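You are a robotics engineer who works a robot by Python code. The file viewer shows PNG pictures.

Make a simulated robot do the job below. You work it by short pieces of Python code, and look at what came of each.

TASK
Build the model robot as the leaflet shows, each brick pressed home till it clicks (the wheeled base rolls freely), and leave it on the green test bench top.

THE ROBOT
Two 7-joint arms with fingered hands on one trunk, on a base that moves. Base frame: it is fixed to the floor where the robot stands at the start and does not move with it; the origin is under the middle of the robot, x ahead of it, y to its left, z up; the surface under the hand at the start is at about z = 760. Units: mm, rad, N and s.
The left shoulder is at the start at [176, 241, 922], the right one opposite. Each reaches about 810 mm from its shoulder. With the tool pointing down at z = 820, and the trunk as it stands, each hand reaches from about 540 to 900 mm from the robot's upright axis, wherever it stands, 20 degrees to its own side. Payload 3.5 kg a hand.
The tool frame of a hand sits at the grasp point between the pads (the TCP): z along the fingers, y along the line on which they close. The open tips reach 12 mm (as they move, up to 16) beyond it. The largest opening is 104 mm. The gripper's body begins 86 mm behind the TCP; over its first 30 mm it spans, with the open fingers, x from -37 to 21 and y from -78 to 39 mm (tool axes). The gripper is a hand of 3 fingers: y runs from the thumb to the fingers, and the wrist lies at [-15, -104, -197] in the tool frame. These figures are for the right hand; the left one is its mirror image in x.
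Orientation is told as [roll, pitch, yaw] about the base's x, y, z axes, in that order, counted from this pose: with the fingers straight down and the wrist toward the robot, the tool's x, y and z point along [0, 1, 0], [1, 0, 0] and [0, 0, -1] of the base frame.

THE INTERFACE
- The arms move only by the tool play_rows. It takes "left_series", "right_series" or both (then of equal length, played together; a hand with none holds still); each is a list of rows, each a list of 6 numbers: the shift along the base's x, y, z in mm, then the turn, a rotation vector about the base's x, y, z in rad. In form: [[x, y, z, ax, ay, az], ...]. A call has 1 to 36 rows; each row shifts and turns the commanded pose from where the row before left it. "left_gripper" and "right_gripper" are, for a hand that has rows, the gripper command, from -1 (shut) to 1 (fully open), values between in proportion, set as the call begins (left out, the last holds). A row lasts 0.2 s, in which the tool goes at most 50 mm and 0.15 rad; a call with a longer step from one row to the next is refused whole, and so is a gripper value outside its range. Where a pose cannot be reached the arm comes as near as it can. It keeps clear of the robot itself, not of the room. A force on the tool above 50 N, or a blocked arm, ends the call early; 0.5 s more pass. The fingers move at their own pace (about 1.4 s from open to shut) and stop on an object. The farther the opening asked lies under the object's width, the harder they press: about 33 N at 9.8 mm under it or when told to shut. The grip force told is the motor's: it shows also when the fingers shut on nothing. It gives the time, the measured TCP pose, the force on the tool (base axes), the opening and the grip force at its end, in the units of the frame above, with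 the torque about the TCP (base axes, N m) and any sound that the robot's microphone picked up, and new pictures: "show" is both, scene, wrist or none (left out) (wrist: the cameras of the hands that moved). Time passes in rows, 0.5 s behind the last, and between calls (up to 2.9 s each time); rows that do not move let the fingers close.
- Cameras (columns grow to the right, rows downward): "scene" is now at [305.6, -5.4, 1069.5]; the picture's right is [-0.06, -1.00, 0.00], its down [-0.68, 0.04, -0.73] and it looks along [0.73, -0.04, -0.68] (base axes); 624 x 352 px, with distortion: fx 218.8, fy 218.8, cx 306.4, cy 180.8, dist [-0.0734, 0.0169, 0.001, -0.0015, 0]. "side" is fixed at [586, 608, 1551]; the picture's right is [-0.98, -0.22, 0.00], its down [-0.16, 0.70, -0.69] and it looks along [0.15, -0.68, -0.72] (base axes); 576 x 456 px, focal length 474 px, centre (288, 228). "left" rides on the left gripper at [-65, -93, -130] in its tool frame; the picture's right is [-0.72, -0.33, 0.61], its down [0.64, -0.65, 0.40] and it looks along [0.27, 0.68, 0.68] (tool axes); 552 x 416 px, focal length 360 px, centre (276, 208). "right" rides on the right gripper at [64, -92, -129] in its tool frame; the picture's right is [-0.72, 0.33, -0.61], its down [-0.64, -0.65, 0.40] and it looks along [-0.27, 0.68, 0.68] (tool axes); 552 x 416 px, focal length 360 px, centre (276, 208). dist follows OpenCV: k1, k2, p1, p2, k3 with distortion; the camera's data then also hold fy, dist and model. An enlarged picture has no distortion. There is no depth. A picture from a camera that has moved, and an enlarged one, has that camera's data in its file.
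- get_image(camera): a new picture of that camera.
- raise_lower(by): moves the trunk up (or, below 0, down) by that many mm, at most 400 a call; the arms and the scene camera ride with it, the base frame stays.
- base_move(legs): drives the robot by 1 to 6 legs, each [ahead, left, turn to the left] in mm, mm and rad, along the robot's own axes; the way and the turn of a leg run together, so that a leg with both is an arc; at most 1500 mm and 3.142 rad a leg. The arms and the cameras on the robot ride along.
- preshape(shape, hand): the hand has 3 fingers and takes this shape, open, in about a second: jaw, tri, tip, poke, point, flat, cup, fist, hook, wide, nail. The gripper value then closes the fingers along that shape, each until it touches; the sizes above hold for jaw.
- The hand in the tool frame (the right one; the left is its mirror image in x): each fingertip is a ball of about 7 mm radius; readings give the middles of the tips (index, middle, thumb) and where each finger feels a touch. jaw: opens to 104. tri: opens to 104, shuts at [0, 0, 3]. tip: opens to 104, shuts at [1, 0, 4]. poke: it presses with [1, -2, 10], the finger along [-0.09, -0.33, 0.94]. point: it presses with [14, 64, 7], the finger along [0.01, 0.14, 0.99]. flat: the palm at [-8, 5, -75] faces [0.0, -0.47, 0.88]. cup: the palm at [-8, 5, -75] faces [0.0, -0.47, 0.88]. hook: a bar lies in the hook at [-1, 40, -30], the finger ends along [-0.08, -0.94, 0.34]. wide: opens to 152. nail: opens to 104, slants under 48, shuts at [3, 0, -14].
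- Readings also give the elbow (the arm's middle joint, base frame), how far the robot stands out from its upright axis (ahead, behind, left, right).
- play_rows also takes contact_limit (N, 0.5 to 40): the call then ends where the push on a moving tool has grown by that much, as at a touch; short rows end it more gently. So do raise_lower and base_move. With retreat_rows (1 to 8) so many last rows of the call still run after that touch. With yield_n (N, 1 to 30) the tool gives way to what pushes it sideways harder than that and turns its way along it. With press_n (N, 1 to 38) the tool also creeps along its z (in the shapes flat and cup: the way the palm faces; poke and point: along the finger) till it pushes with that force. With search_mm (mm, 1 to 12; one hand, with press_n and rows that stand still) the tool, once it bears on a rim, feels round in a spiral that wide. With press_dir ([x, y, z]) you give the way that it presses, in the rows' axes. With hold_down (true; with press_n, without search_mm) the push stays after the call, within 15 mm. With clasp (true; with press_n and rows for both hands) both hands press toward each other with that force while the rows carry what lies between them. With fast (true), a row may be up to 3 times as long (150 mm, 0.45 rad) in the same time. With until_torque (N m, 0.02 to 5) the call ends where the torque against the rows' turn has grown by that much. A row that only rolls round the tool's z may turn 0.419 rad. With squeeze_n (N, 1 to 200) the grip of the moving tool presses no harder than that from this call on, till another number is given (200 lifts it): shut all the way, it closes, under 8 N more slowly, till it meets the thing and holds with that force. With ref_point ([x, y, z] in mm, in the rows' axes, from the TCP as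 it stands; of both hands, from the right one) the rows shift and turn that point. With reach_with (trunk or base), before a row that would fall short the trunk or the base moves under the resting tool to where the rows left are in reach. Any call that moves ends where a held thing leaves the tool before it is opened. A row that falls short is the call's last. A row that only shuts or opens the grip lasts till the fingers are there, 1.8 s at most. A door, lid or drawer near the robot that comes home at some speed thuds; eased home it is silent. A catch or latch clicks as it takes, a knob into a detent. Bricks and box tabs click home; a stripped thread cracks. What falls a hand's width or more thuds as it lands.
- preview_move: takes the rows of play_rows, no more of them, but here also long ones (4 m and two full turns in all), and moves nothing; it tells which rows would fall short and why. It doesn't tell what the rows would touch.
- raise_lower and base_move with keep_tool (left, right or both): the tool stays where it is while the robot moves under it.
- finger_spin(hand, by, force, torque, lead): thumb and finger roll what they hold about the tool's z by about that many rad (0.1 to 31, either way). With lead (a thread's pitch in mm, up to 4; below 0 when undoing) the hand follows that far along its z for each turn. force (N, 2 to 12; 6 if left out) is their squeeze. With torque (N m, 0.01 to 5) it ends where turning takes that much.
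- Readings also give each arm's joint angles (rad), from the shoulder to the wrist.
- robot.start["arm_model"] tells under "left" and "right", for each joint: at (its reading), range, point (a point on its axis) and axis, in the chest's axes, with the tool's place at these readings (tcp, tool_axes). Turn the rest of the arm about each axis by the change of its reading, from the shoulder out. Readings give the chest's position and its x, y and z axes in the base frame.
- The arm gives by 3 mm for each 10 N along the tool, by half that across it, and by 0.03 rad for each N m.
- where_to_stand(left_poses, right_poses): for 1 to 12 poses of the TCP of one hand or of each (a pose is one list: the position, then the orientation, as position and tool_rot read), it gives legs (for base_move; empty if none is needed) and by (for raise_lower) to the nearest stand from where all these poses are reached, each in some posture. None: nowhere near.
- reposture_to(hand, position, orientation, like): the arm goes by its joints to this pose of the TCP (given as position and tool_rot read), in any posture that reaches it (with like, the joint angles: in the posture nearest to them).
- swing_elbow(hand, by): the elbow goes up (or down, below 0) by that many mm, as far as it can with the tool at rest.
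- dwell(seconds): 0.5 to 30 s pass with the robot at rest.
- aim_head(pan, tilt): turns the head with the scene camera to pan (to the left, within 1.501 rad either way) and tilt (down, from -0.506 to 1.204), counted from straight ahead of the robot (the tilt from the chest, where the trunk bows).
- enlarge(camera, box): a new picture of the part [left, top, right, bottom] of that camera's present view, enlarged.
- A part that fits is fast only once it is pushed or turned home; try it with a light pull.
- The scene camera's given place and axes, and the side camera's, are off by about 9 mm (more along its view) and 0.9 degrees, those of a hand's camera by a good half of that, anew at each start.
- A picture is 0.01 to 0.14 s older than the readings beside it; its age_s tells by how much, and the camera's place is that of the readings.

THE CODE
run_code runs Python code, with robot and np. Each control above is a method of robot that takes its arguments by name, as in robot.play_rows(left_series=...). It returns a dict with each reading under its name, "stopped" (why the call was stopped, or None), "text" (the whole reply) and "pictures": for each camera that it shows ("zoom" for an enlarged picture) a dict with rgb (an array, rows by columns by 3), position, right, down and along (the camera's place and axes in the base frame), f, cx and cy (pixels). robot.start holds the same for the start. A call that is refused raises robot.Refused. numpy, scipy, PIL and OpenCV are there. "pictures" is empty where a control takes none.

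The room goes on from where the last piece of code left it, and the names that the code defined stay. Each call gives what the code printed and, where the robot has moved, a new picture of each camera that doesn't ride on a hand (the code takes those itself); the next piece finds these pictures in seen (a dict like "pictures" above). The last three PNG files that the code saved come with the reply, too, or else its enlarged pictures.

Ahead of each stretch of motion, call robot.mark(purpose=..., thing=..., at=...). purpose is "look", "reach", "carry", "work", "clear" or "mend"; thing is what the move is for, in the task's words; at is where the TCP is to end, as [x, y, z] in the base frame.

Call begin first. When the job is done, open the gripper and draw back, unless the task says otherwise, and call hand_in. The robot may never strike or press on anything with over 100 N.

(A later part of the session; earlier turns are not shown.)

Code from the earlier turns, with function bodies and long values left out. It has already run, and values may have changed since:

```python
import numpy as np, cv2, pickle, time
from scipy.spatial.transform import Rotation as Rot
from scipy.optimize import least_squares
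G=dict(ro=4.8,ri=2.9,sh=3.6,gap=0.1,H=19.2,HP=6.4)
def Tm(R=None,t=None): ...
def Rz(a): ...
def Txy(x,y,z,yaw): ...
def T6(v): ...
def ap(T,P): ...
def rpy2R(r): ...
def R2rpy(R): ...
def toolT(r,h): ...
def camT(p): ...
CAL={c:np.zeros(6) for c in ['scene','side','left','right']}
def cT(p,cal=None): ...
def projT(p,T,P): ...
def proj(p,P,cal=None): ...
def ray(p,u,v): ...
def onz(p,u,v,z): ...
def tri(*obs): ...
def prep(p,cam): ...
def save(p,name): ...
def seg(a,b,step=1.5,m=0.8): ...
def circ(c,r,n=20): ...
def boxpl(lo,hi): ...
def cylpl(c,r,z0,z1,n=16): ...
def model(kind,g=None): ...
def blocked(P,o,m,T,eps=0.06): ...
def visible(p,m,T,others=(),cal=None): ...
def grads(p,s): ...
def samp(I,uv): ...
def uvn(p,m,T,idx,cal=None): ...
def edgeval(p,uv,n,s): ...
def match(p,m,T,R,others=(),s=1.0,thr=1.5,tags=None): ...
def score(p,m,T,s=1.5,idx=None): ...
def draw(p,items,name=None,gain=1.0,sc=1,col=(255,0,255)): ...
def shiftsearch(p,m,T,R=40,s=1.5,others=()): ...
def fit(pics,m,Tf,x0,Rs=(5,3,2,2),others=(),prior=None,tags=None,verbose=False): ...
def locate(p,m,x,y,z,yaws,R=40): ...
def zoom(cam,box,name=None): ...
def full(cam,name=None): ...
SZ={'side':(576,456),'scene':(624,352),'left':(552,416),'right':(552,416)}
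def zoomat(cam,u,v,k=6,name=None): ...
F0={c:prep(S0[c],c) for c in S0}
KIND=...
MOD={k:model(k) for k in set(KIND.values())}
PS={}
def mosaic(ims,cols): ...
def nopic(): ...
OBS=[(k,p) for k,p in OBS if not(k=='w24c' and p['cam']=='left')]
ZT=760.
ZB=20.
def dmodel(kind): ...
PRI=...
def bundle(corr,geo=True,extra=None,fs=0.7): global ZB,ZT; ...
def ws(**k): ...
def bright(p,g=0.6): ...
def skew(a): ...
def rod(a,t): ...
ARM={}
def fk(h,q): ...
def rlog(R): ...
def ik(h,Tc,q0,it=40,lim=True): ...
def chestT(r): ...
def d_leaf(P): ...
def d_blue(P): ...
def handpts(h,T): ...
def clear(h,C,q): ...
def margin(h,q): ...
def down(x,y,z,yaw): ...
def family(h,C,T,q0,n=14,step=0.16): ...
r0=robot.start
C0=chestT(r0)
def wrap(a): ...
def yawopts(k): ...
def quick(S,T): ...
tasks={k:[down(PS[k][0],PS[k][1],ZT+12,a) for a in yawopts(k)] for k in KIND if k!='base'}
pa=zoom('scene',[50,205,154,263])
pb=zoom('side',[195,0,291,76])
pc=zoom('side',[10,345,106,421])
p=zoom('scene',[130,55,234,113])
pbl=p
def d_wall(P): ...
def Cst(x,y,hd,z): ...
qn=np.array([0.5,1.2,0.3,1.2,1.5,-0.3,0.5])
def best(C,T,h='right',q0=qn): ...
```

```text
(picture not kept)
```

```python
lib3=r'''
def sub1(ax,a,b):
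    a=a-ax*(ax@a); b=b-ax*(ax@b); return np.arctan2(ax@np.cross(a,b),a@b)
def sub2(w1,w2,u,v):   # rod(w1,t1)@rod(w2,t2)@u=v
    c=w1@w2; al=(c*(w2@u)-w1@v)/(c*c-1); be=(c*(w1@v)-w2@u)/(c*c-1); x=np.cross(w1,w2)
    g2=(u@u-al*al-be*be-2*al*be*c)/(x@x); g=np.sqrt(max(g2,0))
    return [(sub1(w1,z,v),sub1(w2,u,z)) for z in (al*w1+be*w2+g*x,al*w1+be*w2-g*x)]
def dec3(w,R):
    out=[]
    for t1,t2 in sub2(w[0],w[1],w[2],R@w[2]):
        M=(rod(w[0],t1)@rod(w[1],t2)).T@R; p=np.cross(w[2],w[1]); out.append(np.array([t1,t2,sub1(w[2],p,M@p)]))
    return out
def fitrng(q,rng):
    mid=rng.mean(1); return (q-mid+np.pi)%(2*np.pi)-np.pi+mid
EL={}
for h in ARM:
    A=ARM[h]; qs=np.linspace(0.2,2.52,120); EL[h]=(qs,np.array([np.linalg.norm(A['pt'][3]+rod(A['ax'][3],a-A['at'][3])@(A['pt'][5]-A['pt'][3])-A['pt'][1]) for a in qs]))
def swframe(h,S,W):
    n=(W-S)/np.linalg.norm(W-S); up=np.array([0,0,1.])-n[2]*n; up/=np.linalg.norm(up)
    return n,up,np.cross(n,up)*(1 if h=='right' else -1)
def swivel(h,C,q):
    T,P,X=fk(h,q); P=ap(C,P); n,up,rt=swframe(h,P[1],P[5]); e=P[3]-P[1]; return np.arctan2(e@rt,e@up)
def iks(h,C,T,sw):
    A=ARM[h]; Tc=np.linalg.inv(C)@T; S=A['pt'][1]; wl=A['R'].T@(A['pt'][5]-A['tcp']); W=ap(Tc,wl); d=np.linalg.norm(W-S)
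    qs,ds=EL[h]
    if d>ds[0] or d<ds[-1]: return []
    q4=np.interp(d,ds[::-1],qs[::-1]); R4=rod(A['ax'][3],q4-A['at'][3]); W0=A['pt'][3]+R4@(A['pt'][5]-A['pt'][3])-S; E0=A['pt'][3]-S
    n0=W0/np.linalg.norm(W0); e0=E0-n0*(n0@E0); e0/=np.linalg.norm(e0)
    n,up,rt=swframe(h,ap(C,S),ap(C,W)); e=C[:3,:3].T@(np.cos(sw)*up+np.sin(sw)*rt); n=C[:3,:3].T@n
    Rs=np.stack([n,e,np.cross(n,e)],1)@np.stack([n0,e0,np.cross(n0,e0)],1).T
    Rw=(Rs@R4).T@Tc[:3,:3]@A['R'].T
    return [fitrng(np.r_[a+A['at'][:3],q4,b+A['at'][4:]],A['rng']) for a in dec3(A['ax'][:3],Rs) for b in dec3(A['ax'][4:],Rw)]
'''
open('lib3.py','w').write(lib3); exec(lib3)
q=np.array(r0['right_joint angles']); T=C0@fk('right',q)[0]; print(np.round(iks('right',C0,T,swivel('right',C0,q)),2),np.degrees(swivel('right',C0,q)))
SW=np.arange(-45,121,15)
def swrange(C,T,cl=25,mg=0.12):
    ok=[];wb=set()
    for s in SW:
        for q in iks('right',C,T,np.radians(s)):
            if q[1]<np.pi/2+0.35 and q[0]>0 and margin('right',q)>mg and clear('right',C,q)[0]>cl: ok.append(s); wb.add('+' if q[5]>0 else '-')
    return sorted(set(ok)),''.join(sorted(wb))
def report(C,keys=None):
    S=ap(C,[20,-240.5,0]); print('shoulder',S.round(0))
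    for k,Ts in tasks.items():
        if keys and k not in keys: continue
        line=[]
        for T in (Ts if KIND.get(k)!='round' else Ts[::2]):
            d=np.linalg.norm(ap(T,[-15,-104,-197])-S); a=round(np.degrees(R2rpy(T[:3,:3])[2]))
            if d>578 or abs(a)>130: continue
            ok,wb=swrange(C,T)
            if ok: line.append('%d:(d%d %d..%d%s)'%(a,d,ok[0],ok[-1],wb))
        print(' ',k,' '.join(line))
for st in [(300,-75,45,1250),(300,-75,60,1250),(305,-170,45,1280)]:
    print(st); report(Cst(*st))
nopic()
```

```text
[[ 3.77  0.94 -2.58  2.14  2.05 -1.29  0.82]
 [ 3.77  0.94 -2.58  2.14 -1.09  1.29 -2.32]
 [ 0.63  2.2   0.56  2.14  2.05 -1.29  0.82]
 [ 0.63  2.2   0.56  2.14 -1.09  1.29 -2.32]] 72.61924912400687
(300, -75, 45, 1250)
shoulder [ 484. -231. 1250.]
  w24a -26:(d444 60..75+)
  w24b 36:(d492 60..75+-)
  w24c 126:(d501 45..90+-) -54:(d423 60..90+-)
  w24d 
  slope 57:(d490 45..90+-)
  w22a -3:(d483 60..90+-)
  w22b 10:(d531 90..120+-) 100:(d486 60..75+-)
  g22 121:(d483 45..90+-) -59:(d460 60..90+-)
  g24 -102:(d547 30..90+-)
  b44 -99:(d534 45..90+-)
  b24 
  k22a 87:(d503 30..30+) -93:(d452 45..75+-)
  k22b 11:(d512 45..90+-)
  tile 75:(d473 45..45+) -105:(d495 45..90+) -15:(d394 45..60-)
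  o1 -90:(d540 60..75+) -60:(d506 60..75+) -30:(d464 60..60+) 90:(d420 60..75+-) 120:(d459 60..90+-)
  o2 -30:(d564 15..90+-) 0:(d577 15..90+-)
  red 
  y22 
  k12a 
  k12b 32:(d559 60..75+-)
  m1v 4:(d559 45..105+-)
  m1u 
  m2v 4:(d482 60..105+-)
  m2u 94:(d524 45..105+-)
  m3v 4:(d471 60..120+-)
  m3u 94:(d506 -45..120+-)
(300, -75, 60, 1250)
shoulder [ 518. -178. 1250.]
  w24a -26:(d406 60..90+-)
  w24b 36:(d444 60..90+-)
  w24c -54:(d384 45..75+-)
  w24d -56:(d548 45..120+-)
  slope 57:(d456 45..45-) -123:(d574 30..120+)
  w22a 87:(d379 60..60-) -93:(d536 60..105+-) -3:(d443 60..90+-)
  w22b 10:(d491 60..105+-) 100:(d439 60..90+-)
  g22 31:(d350 45..45-) 121:(d448 45..60+-) -59:(d413 60..90+)
  g24 -102:(d534 15..15+-)
  b44 -99:(d511 30..30+-) -9:(d457 0..0+)
  b24 
  k22a -3:(d388 0..0+)
  k22b 11:(d486 30..30-) -79:(d546 30..120+-)
  tile 75:(d462 15..15+-) -105:(d459 45..60+)
  o1 -90:(d487 60..105+-) -60:(d456 60..90+) -30:(d417 60..75+) 0:(d380 60..60+-) 90:(d378 60..90+-) 120:(d415 60..90+-)
  o2 -60:(d566 0..15+-) -30:(d556 0..15+-) 0:(d574 -30..15+-)
  red 30:(d575 -45..120+-) 60:(d574 -45..120+-)
  y22 
  k12a 75:(d537 45..120+-)
  k12b 32:(d506 60..105+-)
  m1v 4:(d503 60..105+-)
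  m1u 94:(d527 45..120+-)
  m2v 4:(d430 60..105+-)
  m2u 94:(d477 45..105+-)
  m3v 4:(d411 60..120+-)
  m3u 94:(d450 -45..120+-)
(305, -170, 45, 1280)
shoulder [ 489. -326. 1280.]
  w24a -26:(d537 75..120+-)
  w24b 
  w24c 126:(d526 45..105+-) -54:(d485 60..90+-)
  w24d 
  slope 57:(d529 45..105+-)
  w22a 
  w22b 
  g22 121:(d526 45..105+-) -59:(d535 60..60+-)
  g24 -102:(d547 30..90+-) -12:(d476 30..30-)
  b44 81:(d560 15..90+-) -99:(d551 45..105+-) -9:(d464 45..60-)
  b24 
  k22a 87:(d490 30..45+) -93:(d482 45..90+-) -3:(d402 45..45-)
  k22b 11:(d537 45..105+-)
  tile 75:(d478 45..75+-) -105:(d537 45..105+) -15:(d428 45..75+-)
  o1 -30:(d554 60..60+-) 120:(d527 45..105+-)
  o2 -30:(d556 30..90+-) 0:(d560 15..90+-)
  red 
  y22 
  k12a 
  k12b 
  m1v 
  m1u 
  m2v 4:(d558 45..105+-)
  m2u 
  m3v 4:(d552 45..120+-)
  m3u 94:(d567 -45..120+-)
at 0 s; pictures: z.png
```

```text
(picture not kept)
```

```python
def clear(h,C,q):
    T,P,X=fk(h,q); P=ap(C,P); T=C@T; t=np.linspace(0,1,9)[:,None]
    hp,hr=handpts(h,T)
    Q=np.vstack([P[1]+t*(P[3]-P[1]),P[3]+t*(P[5]-P[3]),hp]); rr=np.r_[[52]*9,[45]*9,hr]
    return (d_leaf(Q)-rr).min(),(d_wall(Q)-rr).min(),(d_blue(Q)-rr).min()
SW=np.arange(0,166,15)
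def swrange(C,T,h='left',cl=25,mg=0.12):
    ok=[];wb=set()
    for s in SW:
        for q in iks(h,C,T,np.radians(s)):
            if q[1]<np.pi/2+0.1 and margin(h,q)>mg and clear(h,C,q)[0]>cl: ok.append(s); wb.add('+' if q[5]>0 else '-')
    return sorted(set(ok)),''.join(sorted(wb))
def report(C,h='left',keys=None):
    sg=1 if h=='left' else -1
    S=ap(C,[20,sg*240.5,0]); print('shoulder',S.round(0))
    for k,Ts in tasks.items():
        if keys and k not in keys: continue
        line=[]
        for T in (Ts if KIND.get(k)!='round' else Ts[::2]):
            d=np.linalg.norm(ap(T,[sg*15,-104,-197])-S); a=round(np.degrees(R2rpy(T[:3,:3])[2]))
            if d>578 or abs(a)>130: continue
            ok,wb=swrange(C,T,h)
            if ok: line.append('%d:(d%d %d..%d%s)'%(a,d,ok[0],ok[-1],wb))
        print(' ',k,' '.join(line))
q=np.array(r0['left_joint angles']); T=C0@fk('left',q)[0]; print(np.round(iks('left',C0,T,swivel('left',C0,q)),2),np.degrees(swivel('left',C0,q)))
for st in [(297,-75,-30,1200),(310,-300,-45,1250),(315,-400,-45,1290)]:
    print(st); report(Cst(*st))
nopic()
```

```text
[[ 2.74  0.74 -1.11  1.97  1.83 -2.01  1.3 ]
 [ 2.74  0.74 -1.11  1.97 -1.31  2.01 -1.84]
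 [-0.4   2.4   2.03  1.97  1.83 -2.01  1.3 ]
 [-0.4   2.4   2.03  1.97 -1.31  2.01 -1.84]] 95.3052696556374
(297, -75, -30, 1200)
shoulder [ 435.  123. 1200.]
  w24a 
  w24b 36:(d288 60..165-)
  w24c -54:(d446 60..165+-)
  w24d 
  slope 57:(d536 45..165+-)
  w22a 87:(d270 60..75+-) -93:(d323 15..135+-)
  w22b -80:(d347 105..135+-)
  g22 121:(d533 45..90+) -59:(d401 60..165+-)
  g24 
  b44 
  b24 
  k22a 
  k22b 
  tile -15:(d509 60..105+-)
  o1 -90:(d371 60..165+-) -60:(d331 60..165+-) -30:(d298 60..165+-) 0:(d286 60..165-) 30:(d301 60..165+-) 120:(d411 60..90+-)
  o2 
  red -60:(d542 45..165+-) -30:(d493 45..165+-) 0:(d454 45..165+-) 30:(d438 60..165+-) 60:(d452 60..165+-) 90:(d490 60..165+-) 120:(d539 45..165+-)
  y22 76:(d518 45..165+-) -14:(d508 45..165+-)
  k12a 75:(d556 45..165+-)
  k12b 32:(d351 45..165-)
  m1v 4:(d395 75..165+-)
  m1u 94:(d470 60..90+-)
  m2v 4:(d385 60..165+-)
  m2u 94:(d489 60..90+-)
  m3v 4:(d338 75..165+-)
  m3u 94:(d438 60..75+-)
(310, -300, -45, 1250)
shoulder [ 494. -144. 1250.]
  w24a -26:(d399 150..165+-)
  w24b 36:(d438 105..165+-)
  w24c 126:(d481 45..90+) -54:(d411 45..90+-)
  w24d 
  slope 57:(d454 45..90+-)
  w22a 87:(d358 105..105-) -93:(d514 105..120+-) -3:(d438 105..165+-)
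  w22b 10:(d486 105..165+-) 100:(d409 105..165-) -80:(d577 90..150+-)
  g22 121:(d444 45..90+) -59:(d431 15..135+-)
  g24 -12:(d520 45..105+-)
  b44 -99:(d562 45..120+-) -9:(d479 45..105+-)
  b24 
  k22a 87:(d514 45..105+-) -93:(d472 45..90+-) -3:(d405 60..90-)
  k22b 11:(d501 45..90+-)
  tile 75:(d468 60..105+-) -105:(d498 45..105+-) -15:(d395 45..75-)
  o1 -90:(d485 90..135+-) -60:(d459 105..165+-) -30:(d422 105..165+-) 0:(d383 105..165+-) 30:(d354 105..135-) 120:(d396 75..90+-)
  o2 
  red 30:(d574 0..165+-) 60:(d561 0..165+-) 90:(d577 0..165+-)
  y22 
  k12a 75:(d526 30..105+-)
  k12b 32:(d503 90..165+-)
  m1v 4:(d512 90..165+-)
  m1u 94:(d505 15..135+-)
  m2v 4:(d441 90..150+-)
  m2u 94:(d461 60..120+-)
  m3v 4:(d422 120..165+-)
  m3u 94:(d429 0..105+-)
(315, -400, -45, 1290)
shoulder [ 499. -244. 1290.]
  w24a -26:(d500 90..165+-)
  w24b 36:(d538 90..165+-)
  w24c 126:(d494 45..90+) -54:(d469 15..60+-)
  w24d 
  slope 57:(d491 30..90+-)
  w22a 87:(d452 90..165-) -3:(d542 90..165+-)
  w22b 100:(d509 90..165-)
  g22 121:(d478 30..75+) -59:(d507 0..90+-)
  g24 -12:(d496 45..105+-)
  b44 81:(d560 45..120+-) -99:(d568 30..135+-) -9:(d473 45..90-)
  b24 
  k22a 87:(d490 45..105+-) -93:(d490 30..90+-) -3:(d407 45..75-)
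  k22b 11:(d522 30..90+-)
  tile 75:(d463 45..90+-) -105:(d531 30..90+-) -15:(d423 30..60-)
  o1 -90:(d577 0..165+-) -60:(d554 75..165+-) -30:(d518 90..165+-) 0:(d477 90..165+-) 30:(d442 90..135+-) 120:(d462 0..0+)
  o2 -30:(d575 30..165+-) 0:(d572 45..150+-)
  red 
  y22 
  k12a 75:(d576 0..135+-)
  k12b 
  m1v 
  m1u 94:(d576 0..165+-)
  m2v 4:(d522 75..120+-)
  m2u 94:(d517 15..90+-)
  m3v 4:(d507 105..165+-)
  m3u 94:(d489 0..135+-)
at 0 s; pictures: z.png
```

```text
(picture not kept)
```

```python
lib4=r'''
from scipy.spatial.transform import Slerp
ST={'r':robot.start}; LOG=[]
def cur(h='left'): return toolT(ST['r'],h)
def yawof(T): return R2rpy(T[:3,:3])[2]
def gv(w): return float(np.clip(2*w/104-1,-1,1))
def show(r,h='left',more=False):
    C=chestT(r); q=np.array(r[h+'_joint angles']); c=clear(h,C,q)
    print('t%.1f stop=%s pos%s rot%s F%s M%s w%.1f gf%.1f'%(r['t'],r['stopped'],r[h+'_position'],np.degrees(r[h+'_tool_rot']).round(1),r[h+'_force'],r[h+'_wrist_torque'],r[h+'_grip_width'],r[h+'_finger_force']))
    print('   tips',r[h+'_fingertips'],'q',q.round(2),'sw%.0f mg%.2f clr'%(np.degrees(swivel(h,C,q)),margin(h,q)),np.round(c))
    for l in r['text'].split('\n'):
        if not(l.startswith('left_') or l.startswith('right_') or l.split(':')[0] in('t','trunk travel left (down, up)','robot x, y, heading','stands out','chest position','chest axes','head pan, tilt')) or (l.startswith(h) and l.split(':')[0][len(h)+1:] not in('position','tool_rot','force','wrist_torque','grip_width','finger_force','shape','fingertips','joint angles','elbow')) or more and not(l.startswith('left_') or l.startswith('right_')): print('   |',l)
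def upd(r,h='left',more=False,quiet=False):
    ST['r']=r; LOG.append({k:v for k,v in r.items() if k!='pictures'})
    if not quiet: show(r,h,more)
    return r
def mkpath(Ts,blend=40,v=42,w=0.13,ease=3):
    """poses through waypoints Ts with rounded corners and eased ends"""
    P=np.array([T[:3,3] for T in Ts]); rv=[np.zeros(3)]
    Rs=Rot.from_matrix([T[:3,:3] for T in Ts])
    L=np.array([max(np.linalg.norm(P[i+1]-P[i]),(Rs[i+1]*Rs[i].inv()).magnitude()*v/w,1e-6) for i in range(len(Ts)-1)]); s=np.r_[0,np.cumsum(L)]
    sl=Slerp(s,Rs); N=600; u=np.linspace(0,s[-1],N)
    X=np.stack([np.interp(u,s,P[:,j]) for j in range(3)],1); Q=sl(u).as_quat()
    for i in range(1,N):
        if Q[i]@Q[i-1]<0: Q[i]*=-1
    Y=np.hstack([X,Q])
    if len(Ts)>2 and blend>0:
        k=int(min(blend,L[0],L[-1])/s[-1]*(N-1))
        if k>0:
            Z=np.vstack([2*Y[0]-Y[k:0:-1],Y,2*Y[-1]-Y[-2:-k-2:-1]]); ker=np.bartlett(2*k+3)[1:-1]; ker/=ker.sum()
            Y=np.stack([np.convolve(Z[:,j],ker,'valid') for j in range(7)],1)
    n=1
    while True:
        i=np.arange(n); sp=np.minimum(1,np.minimum(i+1,n-i)/(ease+0.0)) if ease else np.ones(n)
        if sp.sum()*v>=s[-1]-1e-9: break
        n+=1
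    uu=np.cumsum(sp)/sp.sum()*s[-1]
    Yi=np.stack([np.interp(uu,u,Y[:,j]) for j in range(7)],1)
    return [Ts[0]]+[Tm(Rot.from_quat(y[3:]).as_matrix(),y[:3]) for y in Yi]
def torows(Ps): return [[float(x) for x in np.r_[b[:3,3]-a[:3,3],rlog(b[:3,:3]@a[:3,:3].T)]] for a,b in zip(Ps[:-1],Ps[1:])]
def plan(Ts,h='left',**k): return mkpath([cur(h)]+list(Ts),**k)
def play(rows,h='left',grip=None,quiet=False,**k):
    a={h+'_series':[[float(x) for x in r] for r in rows]}
    if grip is not None: a[h+'_gripper']=grip
    return upd(robot.play_rows(**a,**k),h,quiet=quiet)
def prev(rows,h='left'):
    t=robot.preview_move(**{h+'_series':rows})['text'].split('\n')[0]; return t
def go(Ts,h='left',grip=None,pk={},**k):
    rows=torows(plan(Ts,h,**k)); t=prev(rows,h)
    if not t.startswith('every row'): print('NOT MOVED:',t); return None
    return play(rows,h,grip,**pk)
def mark(p,thing,T): robot.mark(purpose=p,thing=thing,at=[round(float(x),1) for x in (T[:3,3] if np.ndim(T)==2 else T)])
'''
open('lib4.py','w').write(lib4); exec(lib4)
k='w24a'; a=wrap(PS[k][3]-np.pi)
T1=down(PS[k][0],PS[k][1],ZT+60,a)
Ps=plan([down(PS[k][0]-10,PS[k][1]+8,ZT+130,a*0.9),T1],blend=60)
rows=torows(Ps); print(len(rows),np.round(rows,2)[:,:3].tolist(),prev(rows))
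mark('reach','white 2x4 brick',down(PS[k][0],PS[k][1],ZT+18,a))
r=play(rows,grip=gv(84))
p=full('left','a.png')
```

```text
9 [[7.59, -5.73, -10.15], [15.19, -11.46, -20.3], [22.78, -17.18, -30.45], [22.78, -17.18, -30.45], [22.78, -17.18, -30.46], [20.72, -15.66, -31.74], [12.36, -9.49, -36.98], [4.46, -3.54, -27.02], [1.96, -1.56, -13.68]] every row is in reach
t2.4 stop=None pos[585.0, 78.2, 815.4] rot[  0.1   0.3 -26.3] F[0.0, -1.0, -0.2] M[0.01, -0.01, 0.0] w83.7 gf0.1
   tips [[-6.9, 48.3, 3.9], [11.0, 49.0, 4.2], [-0.2, -50.1, 3.2]] q [ 2.12  0.65 -1.37  2.05  1.24 -1.39  0.96] sw95 mg0.47 clr [101. 427.  35.]
   | left joints allow a turn about the tool's z of: [3.316, -2.793]
at 2 s; pictures: scene, side, a.png
```

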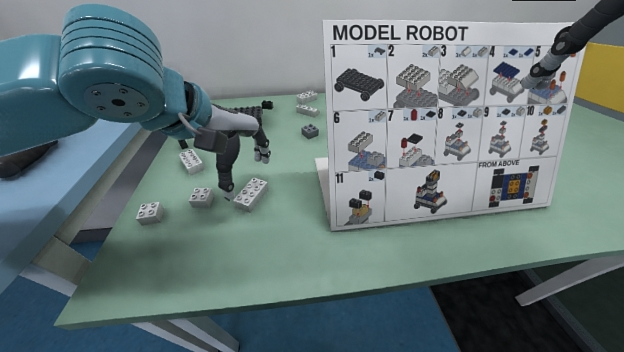

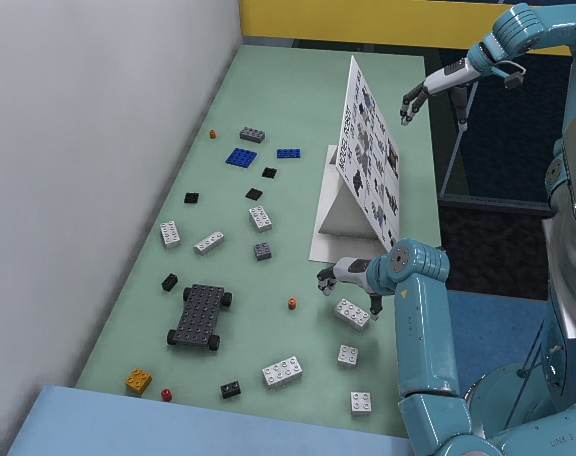

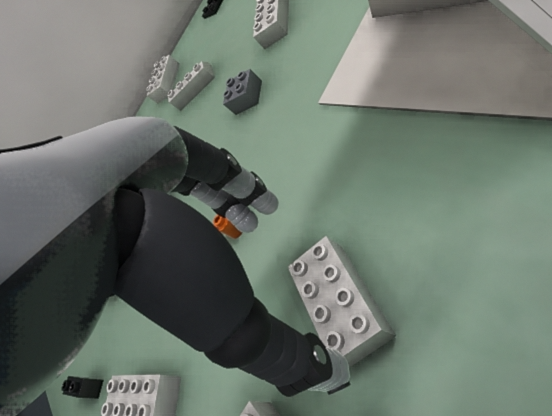

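```python
def zoompts(cam,P,mar=12,kmax=6,pf=None):
    pf=pf or full(cam); uv=proj(pf,P); W,H=SZ[cam]
    lo=np.maximum(uv.min(0)-mar,0); hi=np.minimum(uv.max(0)+mar,[W,H]); 
    if (hi<=lo).any(): return None
    k=min(kmax,W/(hi[0]-lo[0]),H/(hi[1]-lo[1])); c=(lo+hi)/2
    return zoomat(cam,c[0],c[1],max(k,1.05))
def corners(m,T): return ap(T,[[x,y,z] for x in(-m['a'],m['a']) for y in(-m['b'],m['b']) for z in(0,m['h']+4)])
def poseinfo(r,p,h='left'):
    T=toolT(r,h); F=chestT(r)@fk(h,r[h+'_joint angles'])[0]; X=np.linalg.inv(T)@p['T']; Y=np.linalg.inv(F)@p['T']
    print('read',T[:3,3],'fk',F[:3,3].round(1),np.degrees(R2rpy(F[:3,:3])).round(2),'cam in tool(read)',X[:3,3].round(1),np.degrees(rlog(X[:3,:3])).round(2),'(fk)',Y[:3,3].round(1),np.degrees(rlog(Y[:3,:3])).round(2))
poseinfo(r0,F0['left']); poseinfo(r,p)
print(r['left_elbow'],r['chest position'],r['robot x, y, heading'])
pf=p; ims=[]
V1=[]
for k in ['w24a','g22','slope','w24d','w24c','w24b','k12b']:
    m=MOD[KIND[k]]; z=zoompts('left',corners(m,Txy(*PS[k])),pf=pf)
    xx,info=locate(z,m,*PS[k][:3],PS[k][3]+np.radians([-1,0,1]),R=25)
    print(k,(xx[:2]-PS[k][:2]).round(1),np.degrees(xx[2]-PS[k][3]).round(1),info)
    T=Txy(xx[0],xx[1],PS[k][2],xx[2]); V1.append((k,z,match(z,m,T,2.5)))
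    if k=='w24a': draw(z,[(m,T)],'a.png')
C=chestT(r); sw=swivel('left',C,r['left_joint angles'])
q=iks('left',C,down(583,78,772,a),sw)[0]; print(clear('left',C,q),ap(C,fk('left',q)[1][3]))
z=zoom('left',[190,160,300,243],'b.png'); zt1=z
z=zoom('left',[270,320,380,403],'c.png'); zt2=z
```

```text
read [ 452.7  177.1 1048.9] fk [ 452.7  176.9 1049.3] [ 0.09  0.01 -0.01] cam in tool(read) [ -66.6  -93.9 -129.3] [ -38.8   -47.82 -134.31] (fk) [ -66.2  -94.2 -128.7] [ -38.76  -48.02 -134.34]
read [585.   78.2 815.4] fk [585.2  78.2 816.7] [ 1.000e-02  3.200e-01 -2.625e+01] cam in tool(read) [ -66.   -92.6 -129.2] [ -38.97  -47.85 -134.36] (fk) [ -66.1  -92.7 -127.9] [ -38.98  -47.81 -134.31]
[430.3, 402.5, 953.4] [157.6, 0.5, 933.4] [0.9, 1.0, 0.002]
w24a [ 2.  -1.2] 0.1 {'n': 505, 'nvis': 570, 'med': 0.2574494507131497, 'inl': 0.9504950495049505, 's': 2.4327681064605713}
g22 [ 2.9 -1.3] 0.1 {'n': 282, 'nvis': 312, 'med': 0.38597781251789853, 'inl': 0.8687943262411347, 's': 2.689314603805542}
slope [ 3.3 -1. ] -0.0 {'n': 329, 'nvis': 354, 'med': 0.26620038299100984, 'inl': 0.9118541033434651, 's': 2.6986336708068848}
w24d [ 3.9 -0.9] 0.1 {'n': 518, 'nvis': 534, 'med': 0.48347784886973844, 'inl': 0.9555984555984556, 's': 2.729569435119629}
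w24c [ 2.9 -1.3] 0.1 {'n': 366, 'nvis': 389, 'med': 0.2569855685838453, 'inl': 0.9754098360655737, 's': 2.772707462310791}
w24b [ 2.6 -0.1] 0.2 {'n': 388, 'nvis': 400, 'med': 0.5307560353978211, 'inl': 0.7525773195876289, 's': 2.948452949523926}
k12b [3.1 0.6] 0.2 {'n': 196, 'nvis': 206, 'med': 0.5210846554966577, 'inl': 0.7857142857142857, 's': 2.752854585647583}
(np.float64(106.23819830894652), np.float64(429.94901633942504), np.float64(26.589935618509415)) [429.09237328 406.90055599 929.74931184]
at 2 s; pictures: a.png, b.png, c.png
```

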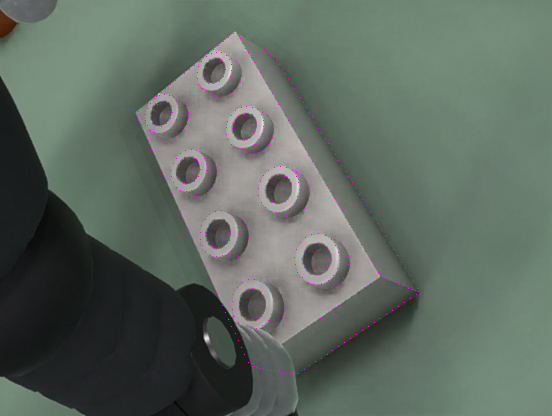

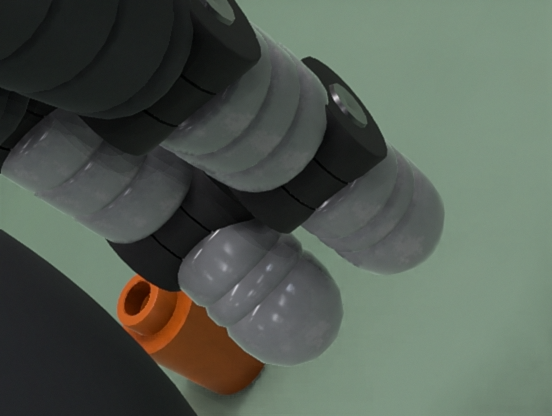

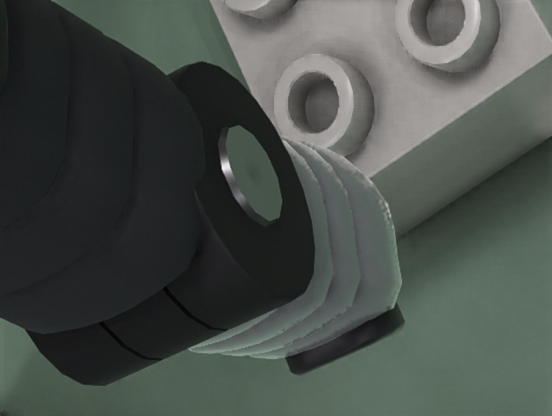

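```python
lib5=r'''
XN=Tm(Rot.from_rotvec(np.radians([-38.88,-47.85,-134.33])).as_matrix(),[-66.2,-93.3,-129.0])
def avgT(Ts,w=None): return Tm(Rot.from_matrix([T[:3,:3] for T in Ts]).mean(w).as_matrix(),np.average([T[:3,3] for T in Ts],0,w))
def besttool(r,p=None,h='left'):
    Ts=[toolT(r,h),chestT(r)@fk(h,r[h+'_joint angles'])[0]]; w=[1,0.4]
    if p is not None: Ts.append(camT(p)@np.linalg.inv(XN)); w.append(1)
    return avgT(Ts,w)
def settool(p,r):
    p['tool']=besttool(r,p); p['T']=p['tool']@XN; p['view']=r['t']; return p
def compress(p,m,T,c,neff=40):
    """6-dof pose of the part in the camera, with its information"""
    Tc=np.linalg.inv(cT(p))@T; I=np.eye(4); P=m['P'][c['idx']]
    f=lambda x:((projT(p,I,ap(Tc@T6(x),P))-c['q'])*c['n']).sum(1)*c['w']
    o=least_squares(lambda x:np.r_[f(x),x/np.array([30,30,30,1,1,.1 if m['typ']=='r' else 1])],np.zeros(6),loss='cauchy',f_scale=0.6,x_scale='jac')
    Hh=o.jac.T@o.jac*min(1,neff/len(P))/0.35**2
    if m['typ']=='r': Hh[5,:]=0; Hh[:,5]=0
    w,V=np.linalg.eigh(Hh); return Tc@T6(o.x),(V*np.sqrt(np.maximum(w,0))).T
def d6(A,B): D=np.linalg.inv(A)@B; return np.r_[D[:3,3],rlog(D[:3,:3])]
CO=[]  # (key, cam, view, Tcam_nominal, Tcp, L)
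def addobs(k,p,m,T,c=None):
    c=c or match(p,m,T,2); Tc,L=compress(p,m,T,c); CO.append((k,p['cam'],p.get('view',0),p['T'],Tc,L))
VOFF={}
def bundle2(extra=None):
    global ZT,ZB
    ks=sorted({c[0] for c in CO}); cams=['scene','side','left']; views=sorted({(c[1],c[2]) for c in CO if c[1]!='side'})
    x0=np.r_[np.concatenate([CAL[c] for c in cams]),ZT,ZB,np.concatenate([PS[k][[0,1,3]] for k in ks]),np.zeros(6*len(views))]; ov=20+3*len(ks)
    def res(x):
        cal={c:x[6*i:6*i+6] for i,c in enumerate(cams)}; r=[]
        Xc={c:T6(cal[c]) for c in cams}; Vo={v:T6(x[ov+6*i:ov+6*i+6]) for i,v in enumerate(views)}
        for k,cam,view,Tn,Tc,L in CO:
            j=20+3*ks.index(k); T=Txy(x[j],x[j+1],x[18]+(x[19] if k.startswith('base') else 0),x[j+2])
            C=Tn@Xc[cam]
            if cam!='side': C=C@Vo[(cam,view)]
            r.append(L@d6(C@Tc,T))
        r.append(np.concatenate([cal[c]/PRI[c] for c in cams])); r.append([(x[18]-760)/4]); r.append(x[ov:]/np.tile([.45,.45,.45,.0012,.0012,.0012],len(views)))
        r.append([x[20+3*i+2]-x0[20+3*i+2] for i in range(len(ks))])
        if extra: r.append(extra(cal,x[18]))
        return np.concatenate(r)
    o=least_squares(res,x0,x_scale='jac',loss='soft_l1',f_scale=2.5,max_nfev=12); x=o.x
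    for i,c in enumerate(cams): CAL[c]=x[6*i:6*i+6]
    ZT,ZB=x[18:20]
    for i,k in enumerate(ks): j=20+3*i; PS[k]=np.array([x[j],x[j+1],ZT+(ZB if k.startswith('base') else 0),x[j+2]])
    for k in PS: PS[k][2]=ZT+(ZB if k.startswith('base') else 0)
    for i,v in enumerate(views): VOFF[v]=x[ov+6*i:ov+6*i+6]
    sd=np.sqrt(np.diag(np.linalg.pinv(o.jac.T@o.jac)))
    print('rms %.2f ZT %.2f+-%.2f ZB %.2f'%(np.sqrt(np.mean(o.fun**2)),ZT,sd[18],ZB))
    for i,c in enumerate(cams): print(c,CAL[c][:3].round(1),np.degrees(CAL[c][3:]).round(2),'sd',sd[6*i:6*i+3].round(1),np.degrees(sd[6*i+3:6*i+6]).round(2))
    return o
'''
open('lib5.py','w').write(lib5); exec(lib5)
for k,p in OBS:
    m=MOD[KIND[k]]; T=Txy(*PS[k]); addobs(k,p,m,T)
    if p['cam']=='left':
        c=CO[-1]; CO[-1]=(c[0],c[1],c[2],besttool(r0,p)@XN,c[4],c[5])
for k,z,c in V1:
    m=MOD[KIND[k]]; xx,_=fit([z],m,lambda v:Txy(v[0],v[1],PS[k][2],v[2]),[PS[k][0]+3,PS[k][1]-1,PS[k][3]])
    Tc,L=compress(z,m,Txy(xx[0],xx[1],PS[k][2],xx[2]),c); CO.append((k,'left',r['t'],besttool(r,z)@XN,Tc,L))
t=time.time(); o=bundle2(); print(time.time()-t,{k:v.round(3) for k,v in VOFF.items()})
print(PS['w24a'],PS['base'])
def tipdraw(z,r,name):
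    settool(z,r); I=z['rgb'].copy()
    for t in r['left_fingertips']:
        P=ap(z['tool'],t); uv=proj(z,P); d=np.linalg.norm(P-cT(z)[:3,3]); 
        n=(P-cT(z)[:3,3])/d; e1=np.cross(n,[0,0,1]); e1/=np.linalg.norm(e1); e2=np.cross(n,e1); aa=np.linspace(0,6.28,60)[:,None]
        cv2.polylines(I,[proj(z,P+7*(np.cos(aa)*e1+np.sin(aa)*e2)).round().astype(np.int32)],True,(255,0,255))
    if name: save(I,name)
    return I
save(np.hstack([tipdraw(zt1,r,None),tipdraw(zt2,r,None)]),'a.png')
```

```text
rms 2.07 ZT 757.66+-2.70 ZB 21.70
scene [3.7 6.7 7.4] [-0.99 -0.39  0.17] sd [1.4 2.2 2.3] [0.07 0.2  0.19]
side [-4.5 -3.1  0.4] [-0.28 -0.13  0.33] sd [3.3 2.4 2.6] [0.02 0.18 0.19]
left [-2.6 -0.2 -5. ] [-0.13 -0.1  -0.11] sd [1.9 1.7 2.4] [0.17 0.12 0.18]
5.823991775512695 {('left', 0): array([ 0.073, -0.049, -0.087,  0.   ,  0.   ,  0.   ]), ('left', 2.4): array([ 0.14 ,  0.815,  0.169, -0.001,  0.   , -0.   ]), ('scene', 0): array([ 0.008, -0.01 , -0.008,  0.   , -0.   , -0.   ])}
[583.35762091  78.04250244 757.66356658   2.67983842] [867.90437907 148.51054572 779.36037729   1.63359137]
at 2 s; pictures: a.png
```

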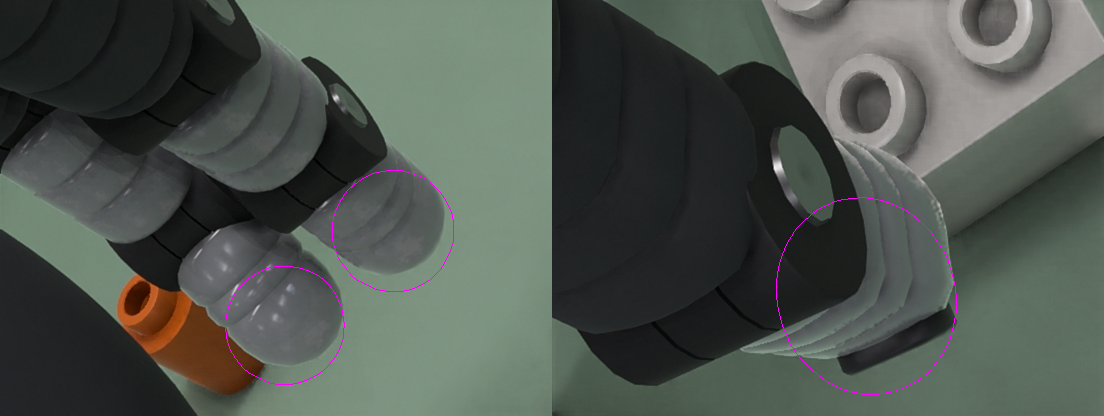

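```python
i=0
for c in CO:
    e=o.fun[i:i+6]; i+=6
    if np.abs(e).max()>5: print(c[0],c[1],c[2],e.round(1))
Tt=besttool(r,zt1); tips1=np.array(r['left_fingertips']); W1=ap(Tt,tips1)
def balls(z,W,rad=7):
    I=bright(z,0.8)
    for P in W:
        d=np.linalg.norm(P-cT(z)[:3,3]); n=(P-cT(z)[:3,3])/d; e1=np.cross(n,[0,0,1]); e1/=np.linalg.norm(e1); e2=np.cross(n,e1); aa=np.linspace(0,6.28,60)[:,None]
        cv2.polylines(I,[proj(z,P+rad*(np.cos(aa)*e1+np.sin(aa)*e2)).round().astype(np.int32)],True,(255,0,255))
    return I
zs1=zoompts('side',W1); zc1=zoompts('scene',W1)
save(cv2.resize(balls(zs1,W1)[80:380,60:520],None,fx=2,fy=2,interpolation=cv2.INTER_CUBIC),'a.png'); save(cv2.resize(balls(zc1,W1)[:,130:500],None,fx=2,fy=2,interpolation=cv2.INTER_CUBIC),'b.png')
```

```text
red scene 0 [ 0.   1.2 -0.7  0.2 -5.  -0.3]
w24a left 2.4 [ -0.1   5.8  10.1  15.2  -5.8 -10.5]
slope left 2.4 [ 0.6  4.   0.6 -1.9  7.9  1.2]
w24d left 2.4 [ 0.9  5.8 11.4  1.1 -2.2  6.5]
w24b left 2.4 [ 0.1  0.7  8.7 -1.7 -6.4  1.3]
k12b left 2.4 [-9.9 -4.2 -2.5 -4.3 -0.7  4.3]
at 2 s; pictures: a.png, b.png
```

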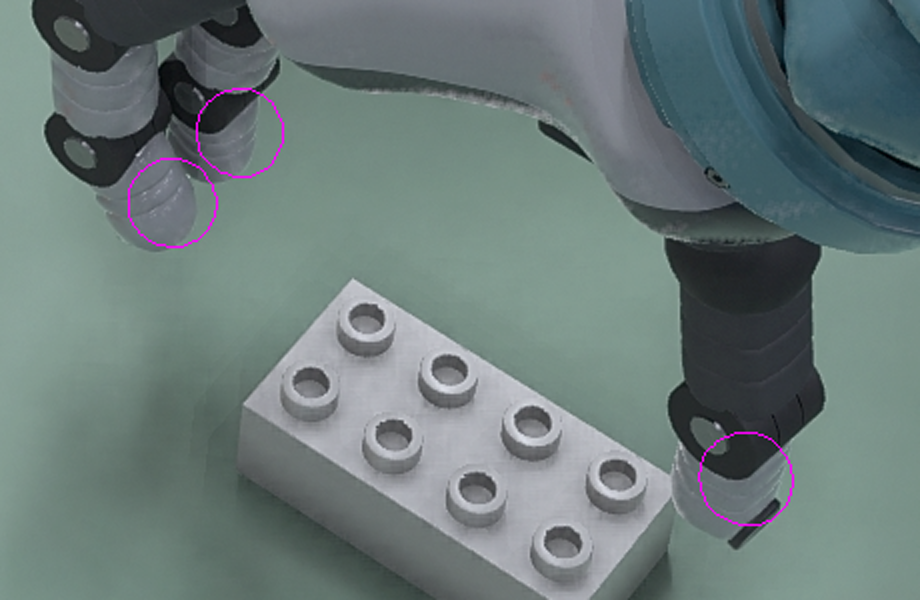

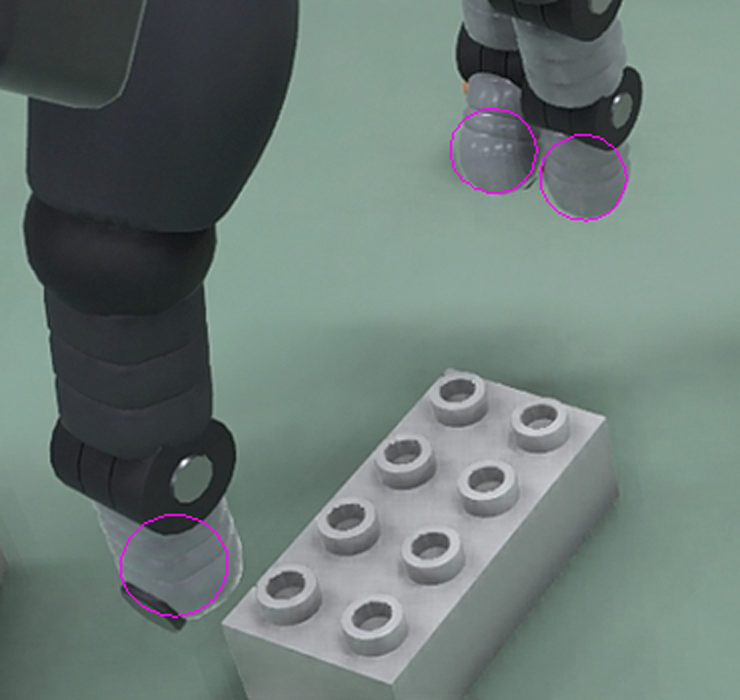

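```python
TIPS=[]
def addtip(z,P,uv,sig): TIPS.append((z,np.array(P),np.array(uv,float),sig))
for P,uv,s in zip(W1,[(213,140),(153,208),(725,487)],(2.5,2.5,4)): addtip(zs1,P,(uv[0]/2+60-.25,uv[1]/2+80-.25),s)
for P,uv,s in zip(W1,[(585,177),(496,150),(184,567)],(2.5,2.5,5)): addtip(zc1,P,(uv[0]/2+130-.25,uv[1]/2-.25),s)
for P,uv in zip(W1[:2],[(384,214),(283,305)]): addtip(zt1,P,uv,6)
def extra(cal,zt): return np.concatenate([(proj(z,P,cal)-uv)/s for z,P,uv,s in TIPS])
src=open('lib5.py').read().replace("o=least_squares(res,x0,x_scale='jac',loss='soft_l1',f_scale=2.5,max_nfev=12); x=o.x","o=gn(res,x0); x=o.x")
src+=r'''
class _O: pass
def gn(res,x0,it=6,c=3.0):
    x=np.array(x0,float)
    for i in range(it):
        r=res(x)
        if i%2==0: J=np.stack([(res(x+1e-5*e)-r)/1e-5 for e in np.eye(len(x))],1)
        w=np.ones(len(r)) if i==0 else 1/np.sqrt(1+(r/c)**2)
        x=x-np.linalg.lstsq(J*w[:,None],r*w,rcond=None)[0]
    o=_O(); o.x=x; o.fun=res(x); o.jac=J*w[:,None]; return o
'''
open('lib5.py','w').write(src)
_CO,_V=CO,VOFF; exec(src); CO,VOFF=_CO,_V
o=bundle2(extra); print({k:v.round(3) for k,v in VOFF.items()})
i=0
for c in CO:
    e=o.fun[i:i+6]; i+=6
    if np.abs(e).max()>4: print(c[0],c[1],c[2],e.round(1))
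print(extra(CAL,0).round(1)); print(PS['w24a'],PS['base'])
nopic()
```

```text
rms 1.12 ZT 759.72+-0.62 ZB 21.75
scene [4.8 7.2 3.1] [-0.96 -0.46  0.09] sd [1.  0.5 0.8] [0.06 0.13 0.14]
side [-0.  -3.7 -2.5] [-0.25 -0.22  0.25] sd [1.8 0.6 0.8] [0.02 0.12 0.13]
left [-1.7  1.4 -9.1] [-0.14 -0.12 -0.17] sd [0.5 0.5 0.7] [0.11 0.08 0.13]
{('left', 0): array([-0.489, -0.476, -0.21 , -0.   , -0.   , -0.   ]), ('left', 2.4): array([ 0.388,  0.157,  0.163,  0.001,  0.   , -0.   ]), ('scene', 0): array([ 0.057,  0.137,  0.014, -0.   ,  0.   , -0.   ])}
red scene 0 [ 0.   1.  -0.5  0.4 -4.5  0.2]
k12b left 2.4 [-10.   -1.9   1.6  -1.   -0.6  -0.5]
[ 1.  -0.4 -0.6 -0.  -0.6 -0.4 -0.  -0.1  0.   0.1 -0.3 -0.8  0.5  0.4
 -0.3  0.7]
[579.87744028  77.76437476 759.72402024   2.68145726] [864.59457523 148.76205152 781.47672215   1.63586399]
at 2 s; pictures: z.png
```

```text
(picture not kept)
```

```python
k='w24a'; a=wrap(PS[k][3]-np.pi)
def grasppose(P,yaw,hz,ox=1.0,oy=-0.5):
    T=down(P[0],P[1],P[2]+hz,yaw); T[:3,3]-=T[:3,:3]@np.array([ox,oy,0]); return T
Tg=grasppose(PS[k],a,15.5)
Tn=besttool(r,zt1)
rows=torows(mkpath([Tn,Tg],v=20,ease=2)); print(np.round(rows,2))
mark('reach','white 2x4 brick',Tg)
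r=play(rows)
r=play([[0]*6],grip=-1)
p=settool(full('left','a.png'),r); poseinfo(r,robot.get_image(camera='left')['pictures']['left']|{'T':camT(p)})
```

```text
[[ -0.91  -0.26  -6.75  -0.    -0.    -0.  ]
 [ -1.83  -0.52 -13.51  -0.    -0.    -0.  ]
 [ -1.83  -0.52 -13.51  -0.    -0.    -0.  ]
 [ -0.91  -0.26  -6.75  -0.    -0.    -0.  ]]
t3.5 stop=None pos[578.3, 76.2, 775.7] rot[ -0.1   0.  -26.5] F[0.6, -0.4, 0.8] M[-0.03, -0.03, 0.01] w83.7 gf0.0
   tips [[-6.9, 48.3, 3.9], [11.0, 49.0, 4.2], [-0.2, -50.1, 3.2]] q [ 2.07  0.68 -1.44  2.11  1.14 -1.33  1.02] sw93 mg0.40 clr [103. 434.  27.]
   | left joints allow a turn about the tool's z of: [3.491, -2.618]
t5.0 stop=None pos[578.3, 76.3, 776.0] rot[ -0.1   0.  -26.5] F[0.7, -0.2, 0.1] M[0.02, 0.03, 0.03] w59.6 gf32.3
   tips [[-6.1, 36.7, 3.6], [10.0, 35.8, 3.7], [0.7, -38.4, 3.3]] q [ 2.07  0.68 -1.44  2.11  1.15 -1.33  1.02] sw93 mg0.40 clr [103. 434.  27.]
   | left_mean force: [0.0, 0.05, 0.1]
   | left_touch: [[-5.5, 30.5, 3.9], [11.1, 31.8, 3.8], [0.4, -33.0, 2.3]]
   | left joints allow a turn about the tool's z of: [3.491, -2.618]
read [578.3  76.3 776. ] fk [578.9  75.9 777.1] [-1.300e-01 -1.000e-02 -2.658e+01] cam in tool(read) [ -66.2  -93.6 -131.4] [ -38.94  -47.86 -134.31] (fk) [ -66.3  -94.2 -130.3] [ -39.02  -47.83 -134.4 ]
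at 5 s; pictures: scene, side, a.png
```

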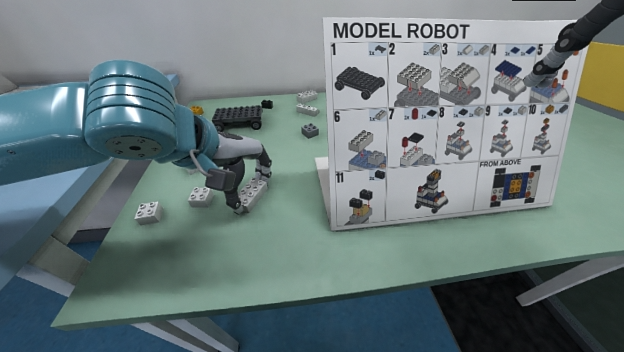

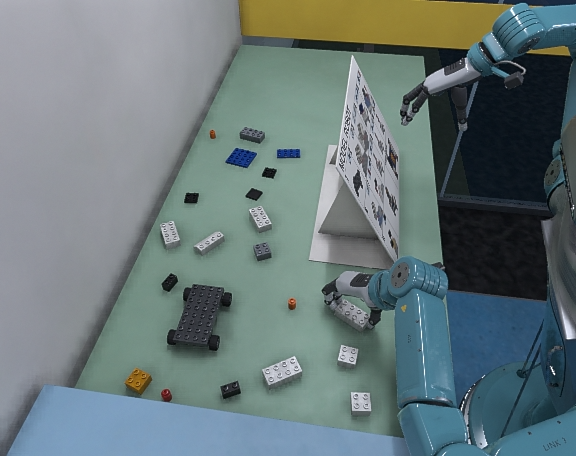

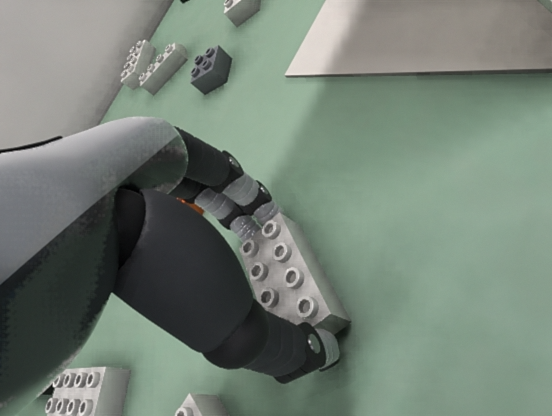

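```python
FR=-1  # front of the model toward -y
def modelT(P=None):
    P=PS['base'] if P is None else P
    return Txy(P[0],P[1],P[2]+G['HB'],P[3]+np.pi)   # X = front (u), Y = v, origin on the base's top face
H1,HP1=19.2,6.4
PLACE={'w24a':(-48,0,0),'w24b':(-16,0,0),'w24c':(16,0,0),'slope':(48,0,0),'b24':(-48,0,H1),'b44':(0,0,H1),'g22':(0,0,H1+HP1),'o1':(40,-24,H1),'o2':(40,24,H1),'w24d':(-48,0,H1+HP1),'red':(-56,-24,2*H1+HP1),'tile':(-48,16,2*H1+HP1),'w22a':(0,0,2*H1+HP1),'k22a':(0,0,3*H1+HP1),'w22b':(0,0,3*H1+2*HP1),'k22b':(0,0,4*H1+2*HP1),'g24':(0,0,4*H1+3*HP1),'y22':(0,0,5*H1+3*HP1),'k12a':(0,24,5*H1+3*HP1),'k12b':(0,-24,5*H1+3*HP1)}
def feas(C,T,sw,cl=30,mg=0.1,h='left'):
    for q in iks(h,C,T,np.radians(sw)):
        if q[5]<0 and q[1]<np.pi/2 and margin(h,q)>mg and q[3]>0.5:
            c=clear(h,C,q)
            if c[0]>cl and c[1]>0 and c[2]>10: return True
    return False
def opts(k):
    a=PS[k][3]; kd=KIND[k]
    if kd=='round': return np.radians(np.arange(-90,121,30))
    if kd in('22','p22','tile','p44') or k=='g24': return wrap(a+np.arange(4)*np.pi/2)
    return wrap(a+np.arange(2)*np.pi)
def rep2(C,keys,sws=(60,75,90,105,120)):
    print('shoulder',ap(C,[20,240.5,0]).round(0)); M=modelT(); ya=PS['base'][3]-np.pi/2
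    f=lambda T:''.join('X' if feas(C,T,s) else '.' for s in sws)
    for k in keys:
        pk=[(round(np.degrees(a)),f(down(PS[k][0],PS[k][1],ZT+13,a))) for a in opts(k)]
        c=ap(M,PLACE[k]); pl=[(round(np.degrees(a)),f(down(c[0],c[1],c[2]+15,a))+'/'+f(down(c[0],c[1],c[2]+70,a))) for a in(ya,ya+np.pi/2,ya-np.pi/2)]
        print(' %-5s'%k,' '.join('%d:%s'%t for t in pk if 'X' in t[1]),' || ',' '.join('%d:%s'%t for t in pl if 'X' in t[1]))
allk=list(PLACE)
rep2(Cst(300,-140,-38,1220),allk)
rep2(Cst(318,-380,-52,1270),['b24','b44','o2','g22','o1','w24d','tile','k22a','k22b','g24'])
nopic()
```

```text
shoulder [ 464.   37. 1220.]
 w24a    ||  4:..XXX/...XX 94:XXXX./.XX.. -86:XXXXX/.XXXX
 w24b  37:...XX -143:.XXX.  ||  4:..XXX/...XX 94:XXXX./.XX.. -86:XXXXX/.XXXX
 w24c  -54:XXXXX  ||  4:.XXXX/..XXX 94:XXX../.XX.. -86:XXXXX/.XXXX
 slope 57:XXXXX  ||  4:.XXXX/..XXX 94:XXX../XXX.. -86:XXXXX/.XXXX
 b24     ||  4:..XXX/...XX 94:XXXX./.XX.. -86:XXXXX/..XXX
 b44   -9:XX...  ||  4:..XXX/...XX 94:XXX../.XX.. -86:XXXXX/..XXX
 g22   122:XX... -148:XXXXX -58:XXXXX  ||  4:..XXX/...XX 94:XXX../.X... -86:.XXXX/..XXX
 o1    -90:..XXX -60:..XXX -30:...XX 0:..XXX 30:XXXXX 120:XXX..  ||  4:..XXX/...XX 94:XXX../.X... -86:.XXXX/..XXX
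 o2      ||  4:.XXXX/..XXX 94:XXX../XXX.. -86:XXXXX/.XXXX
 w24d  -56:XXXXX  ||  4:..XXX/...XX 94:XXXX./.XX.. -86:.XXXX/..XXX
 red   0:.XXXX  ||  4:...XX/...XX 94:.XX../..... -86:..XXX/...XX
 tile  75:XXX.. -105:XXXXX -15:XXXX.  ||  4:...XX/...XX 94:.XX../.XX.. -86:.XXXX/..XXX
 w22a  87:..XXX 177:..X.. -93:...XX  ||  4:..XXX/...XX 94:XXX../.X... -86:.XXXX/..XXX
 k22a  -93:XXXX. -3:XXX..  ||  4:...XX/...XX 94:.XX../.X... -86:..XXX/..XXX
 w22b  101:...XX  ||  4:...XX/...XX 94:.XX../..... -86:..XXX/...XX
 k22b  11:XXXX.  ||  4:...XX/...XX 94:.X.../..... -86:..XXX/...XX
 g24     ||  4:...XX/...XX 94:.X.../..... -86:..XXX/...XX
 y22   -14:XXXXX  ||  4:...XX/...XX 94:.X.../..... -86:..XXX/...XX
 k12a  75:XXXXX  ||  4:...XX/...XX 94:.X.../..... -86:..XXX/...XX
 k12b  32:...XX -148:XXXX.  ||  4:...XX/....X -86:...XX/...XX
shoulder [ 520. -248. 1270.]
 b24   -167:XXXX.  ||  4:..XXX/...XX 94:..XX./...XX
 b44   81:XXXXX -99:XXXX. -9:XXX..  ||  4:...XX/...XX 94:..XX./...XX
 o2    -60:XXXXX -30:XXXXX 0:XXXXX 30:XXXXX  ||  4:...XX/...XX 94:..XX./...XX
 g22   -148:XXX.. -58:..X..  ||  4:...XX/...XX 94:..XX./...XX
 o1    -90:.XXXX -60:..XXX -30:..XXX 0:...XX 30:...XX  ||  4:...XX/...XX 94:..X../...X.
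 w24d    ||  4:..XXX/...XX 94:..XXX/...XX
 tile  75:.XX.. 165:XXXX. -105:XXX.. -15:X....  ||  4:..XXX/....X 94:..XXX/...XX
 k22a  87:...X. 177:XXXXX -93:XXX.. -3:XX...  ||  4:...XX/....X 94:...XX/...XX
 k22b  11:XXX..  ||  4:....X/....X 94:...XX/....X
 g24   -102:XXXXX -12:XXXX. 78:XXXXX  ||  4:....X/....X 94:...XX/....X
at 5 s; pictures: z.png
```

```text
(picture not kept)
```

```python
M=modelT(); c=ap(M,PLACE['w24a'])
mark('carry','white 2x4 brick',c+[0,0,15.5])
r=upd(robot.raise_lower(by=280),more=True)
z=zoom('side',[440,230,576,456],'a.png')
```

```text
t9.0 stop=None pos[578.5, 73.8, 1055.4] rot[  0.1  -0.2 -26.6] F[-0.1, 0.0, 0.1] M[0.05, -0.03, -0.01] w49.6 gf32.9
   tips [[-4.4, 34.3, 4.2], [10.0, 35.8, 3.7], [-0.6, -35.4, 3.2]] q [ 1.44  0.45 -1.06  1.62  0.99 -1.42  0.56] sw115 mg0.59 clr [125. 434. 251.]
   | t: 9.0
   | left_touch: [[-5.0, 32.4, 3.5], [11.3, 30.9, 3.8], [0.4, -32.0, 3.4]]
   | trunk travel left (down, up): [-305.0, 449.0]
   | robot x, y, heading: [1.0, 1.0, 0.002]
   | stands out: [648.0, 240.0, 424.0, 513.0]
   | chest position: [45.3, 0.7, 1210.1]
   | chest axes: [[0.9923, 0.0, -0.1237], [0.0, 1.0, 0.0], [0.1237, 0.0, 0.9923]]
   | head pan, tilt: [-0.058, 0.745]
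at 9 s; pictures: scene, side, a.png
```

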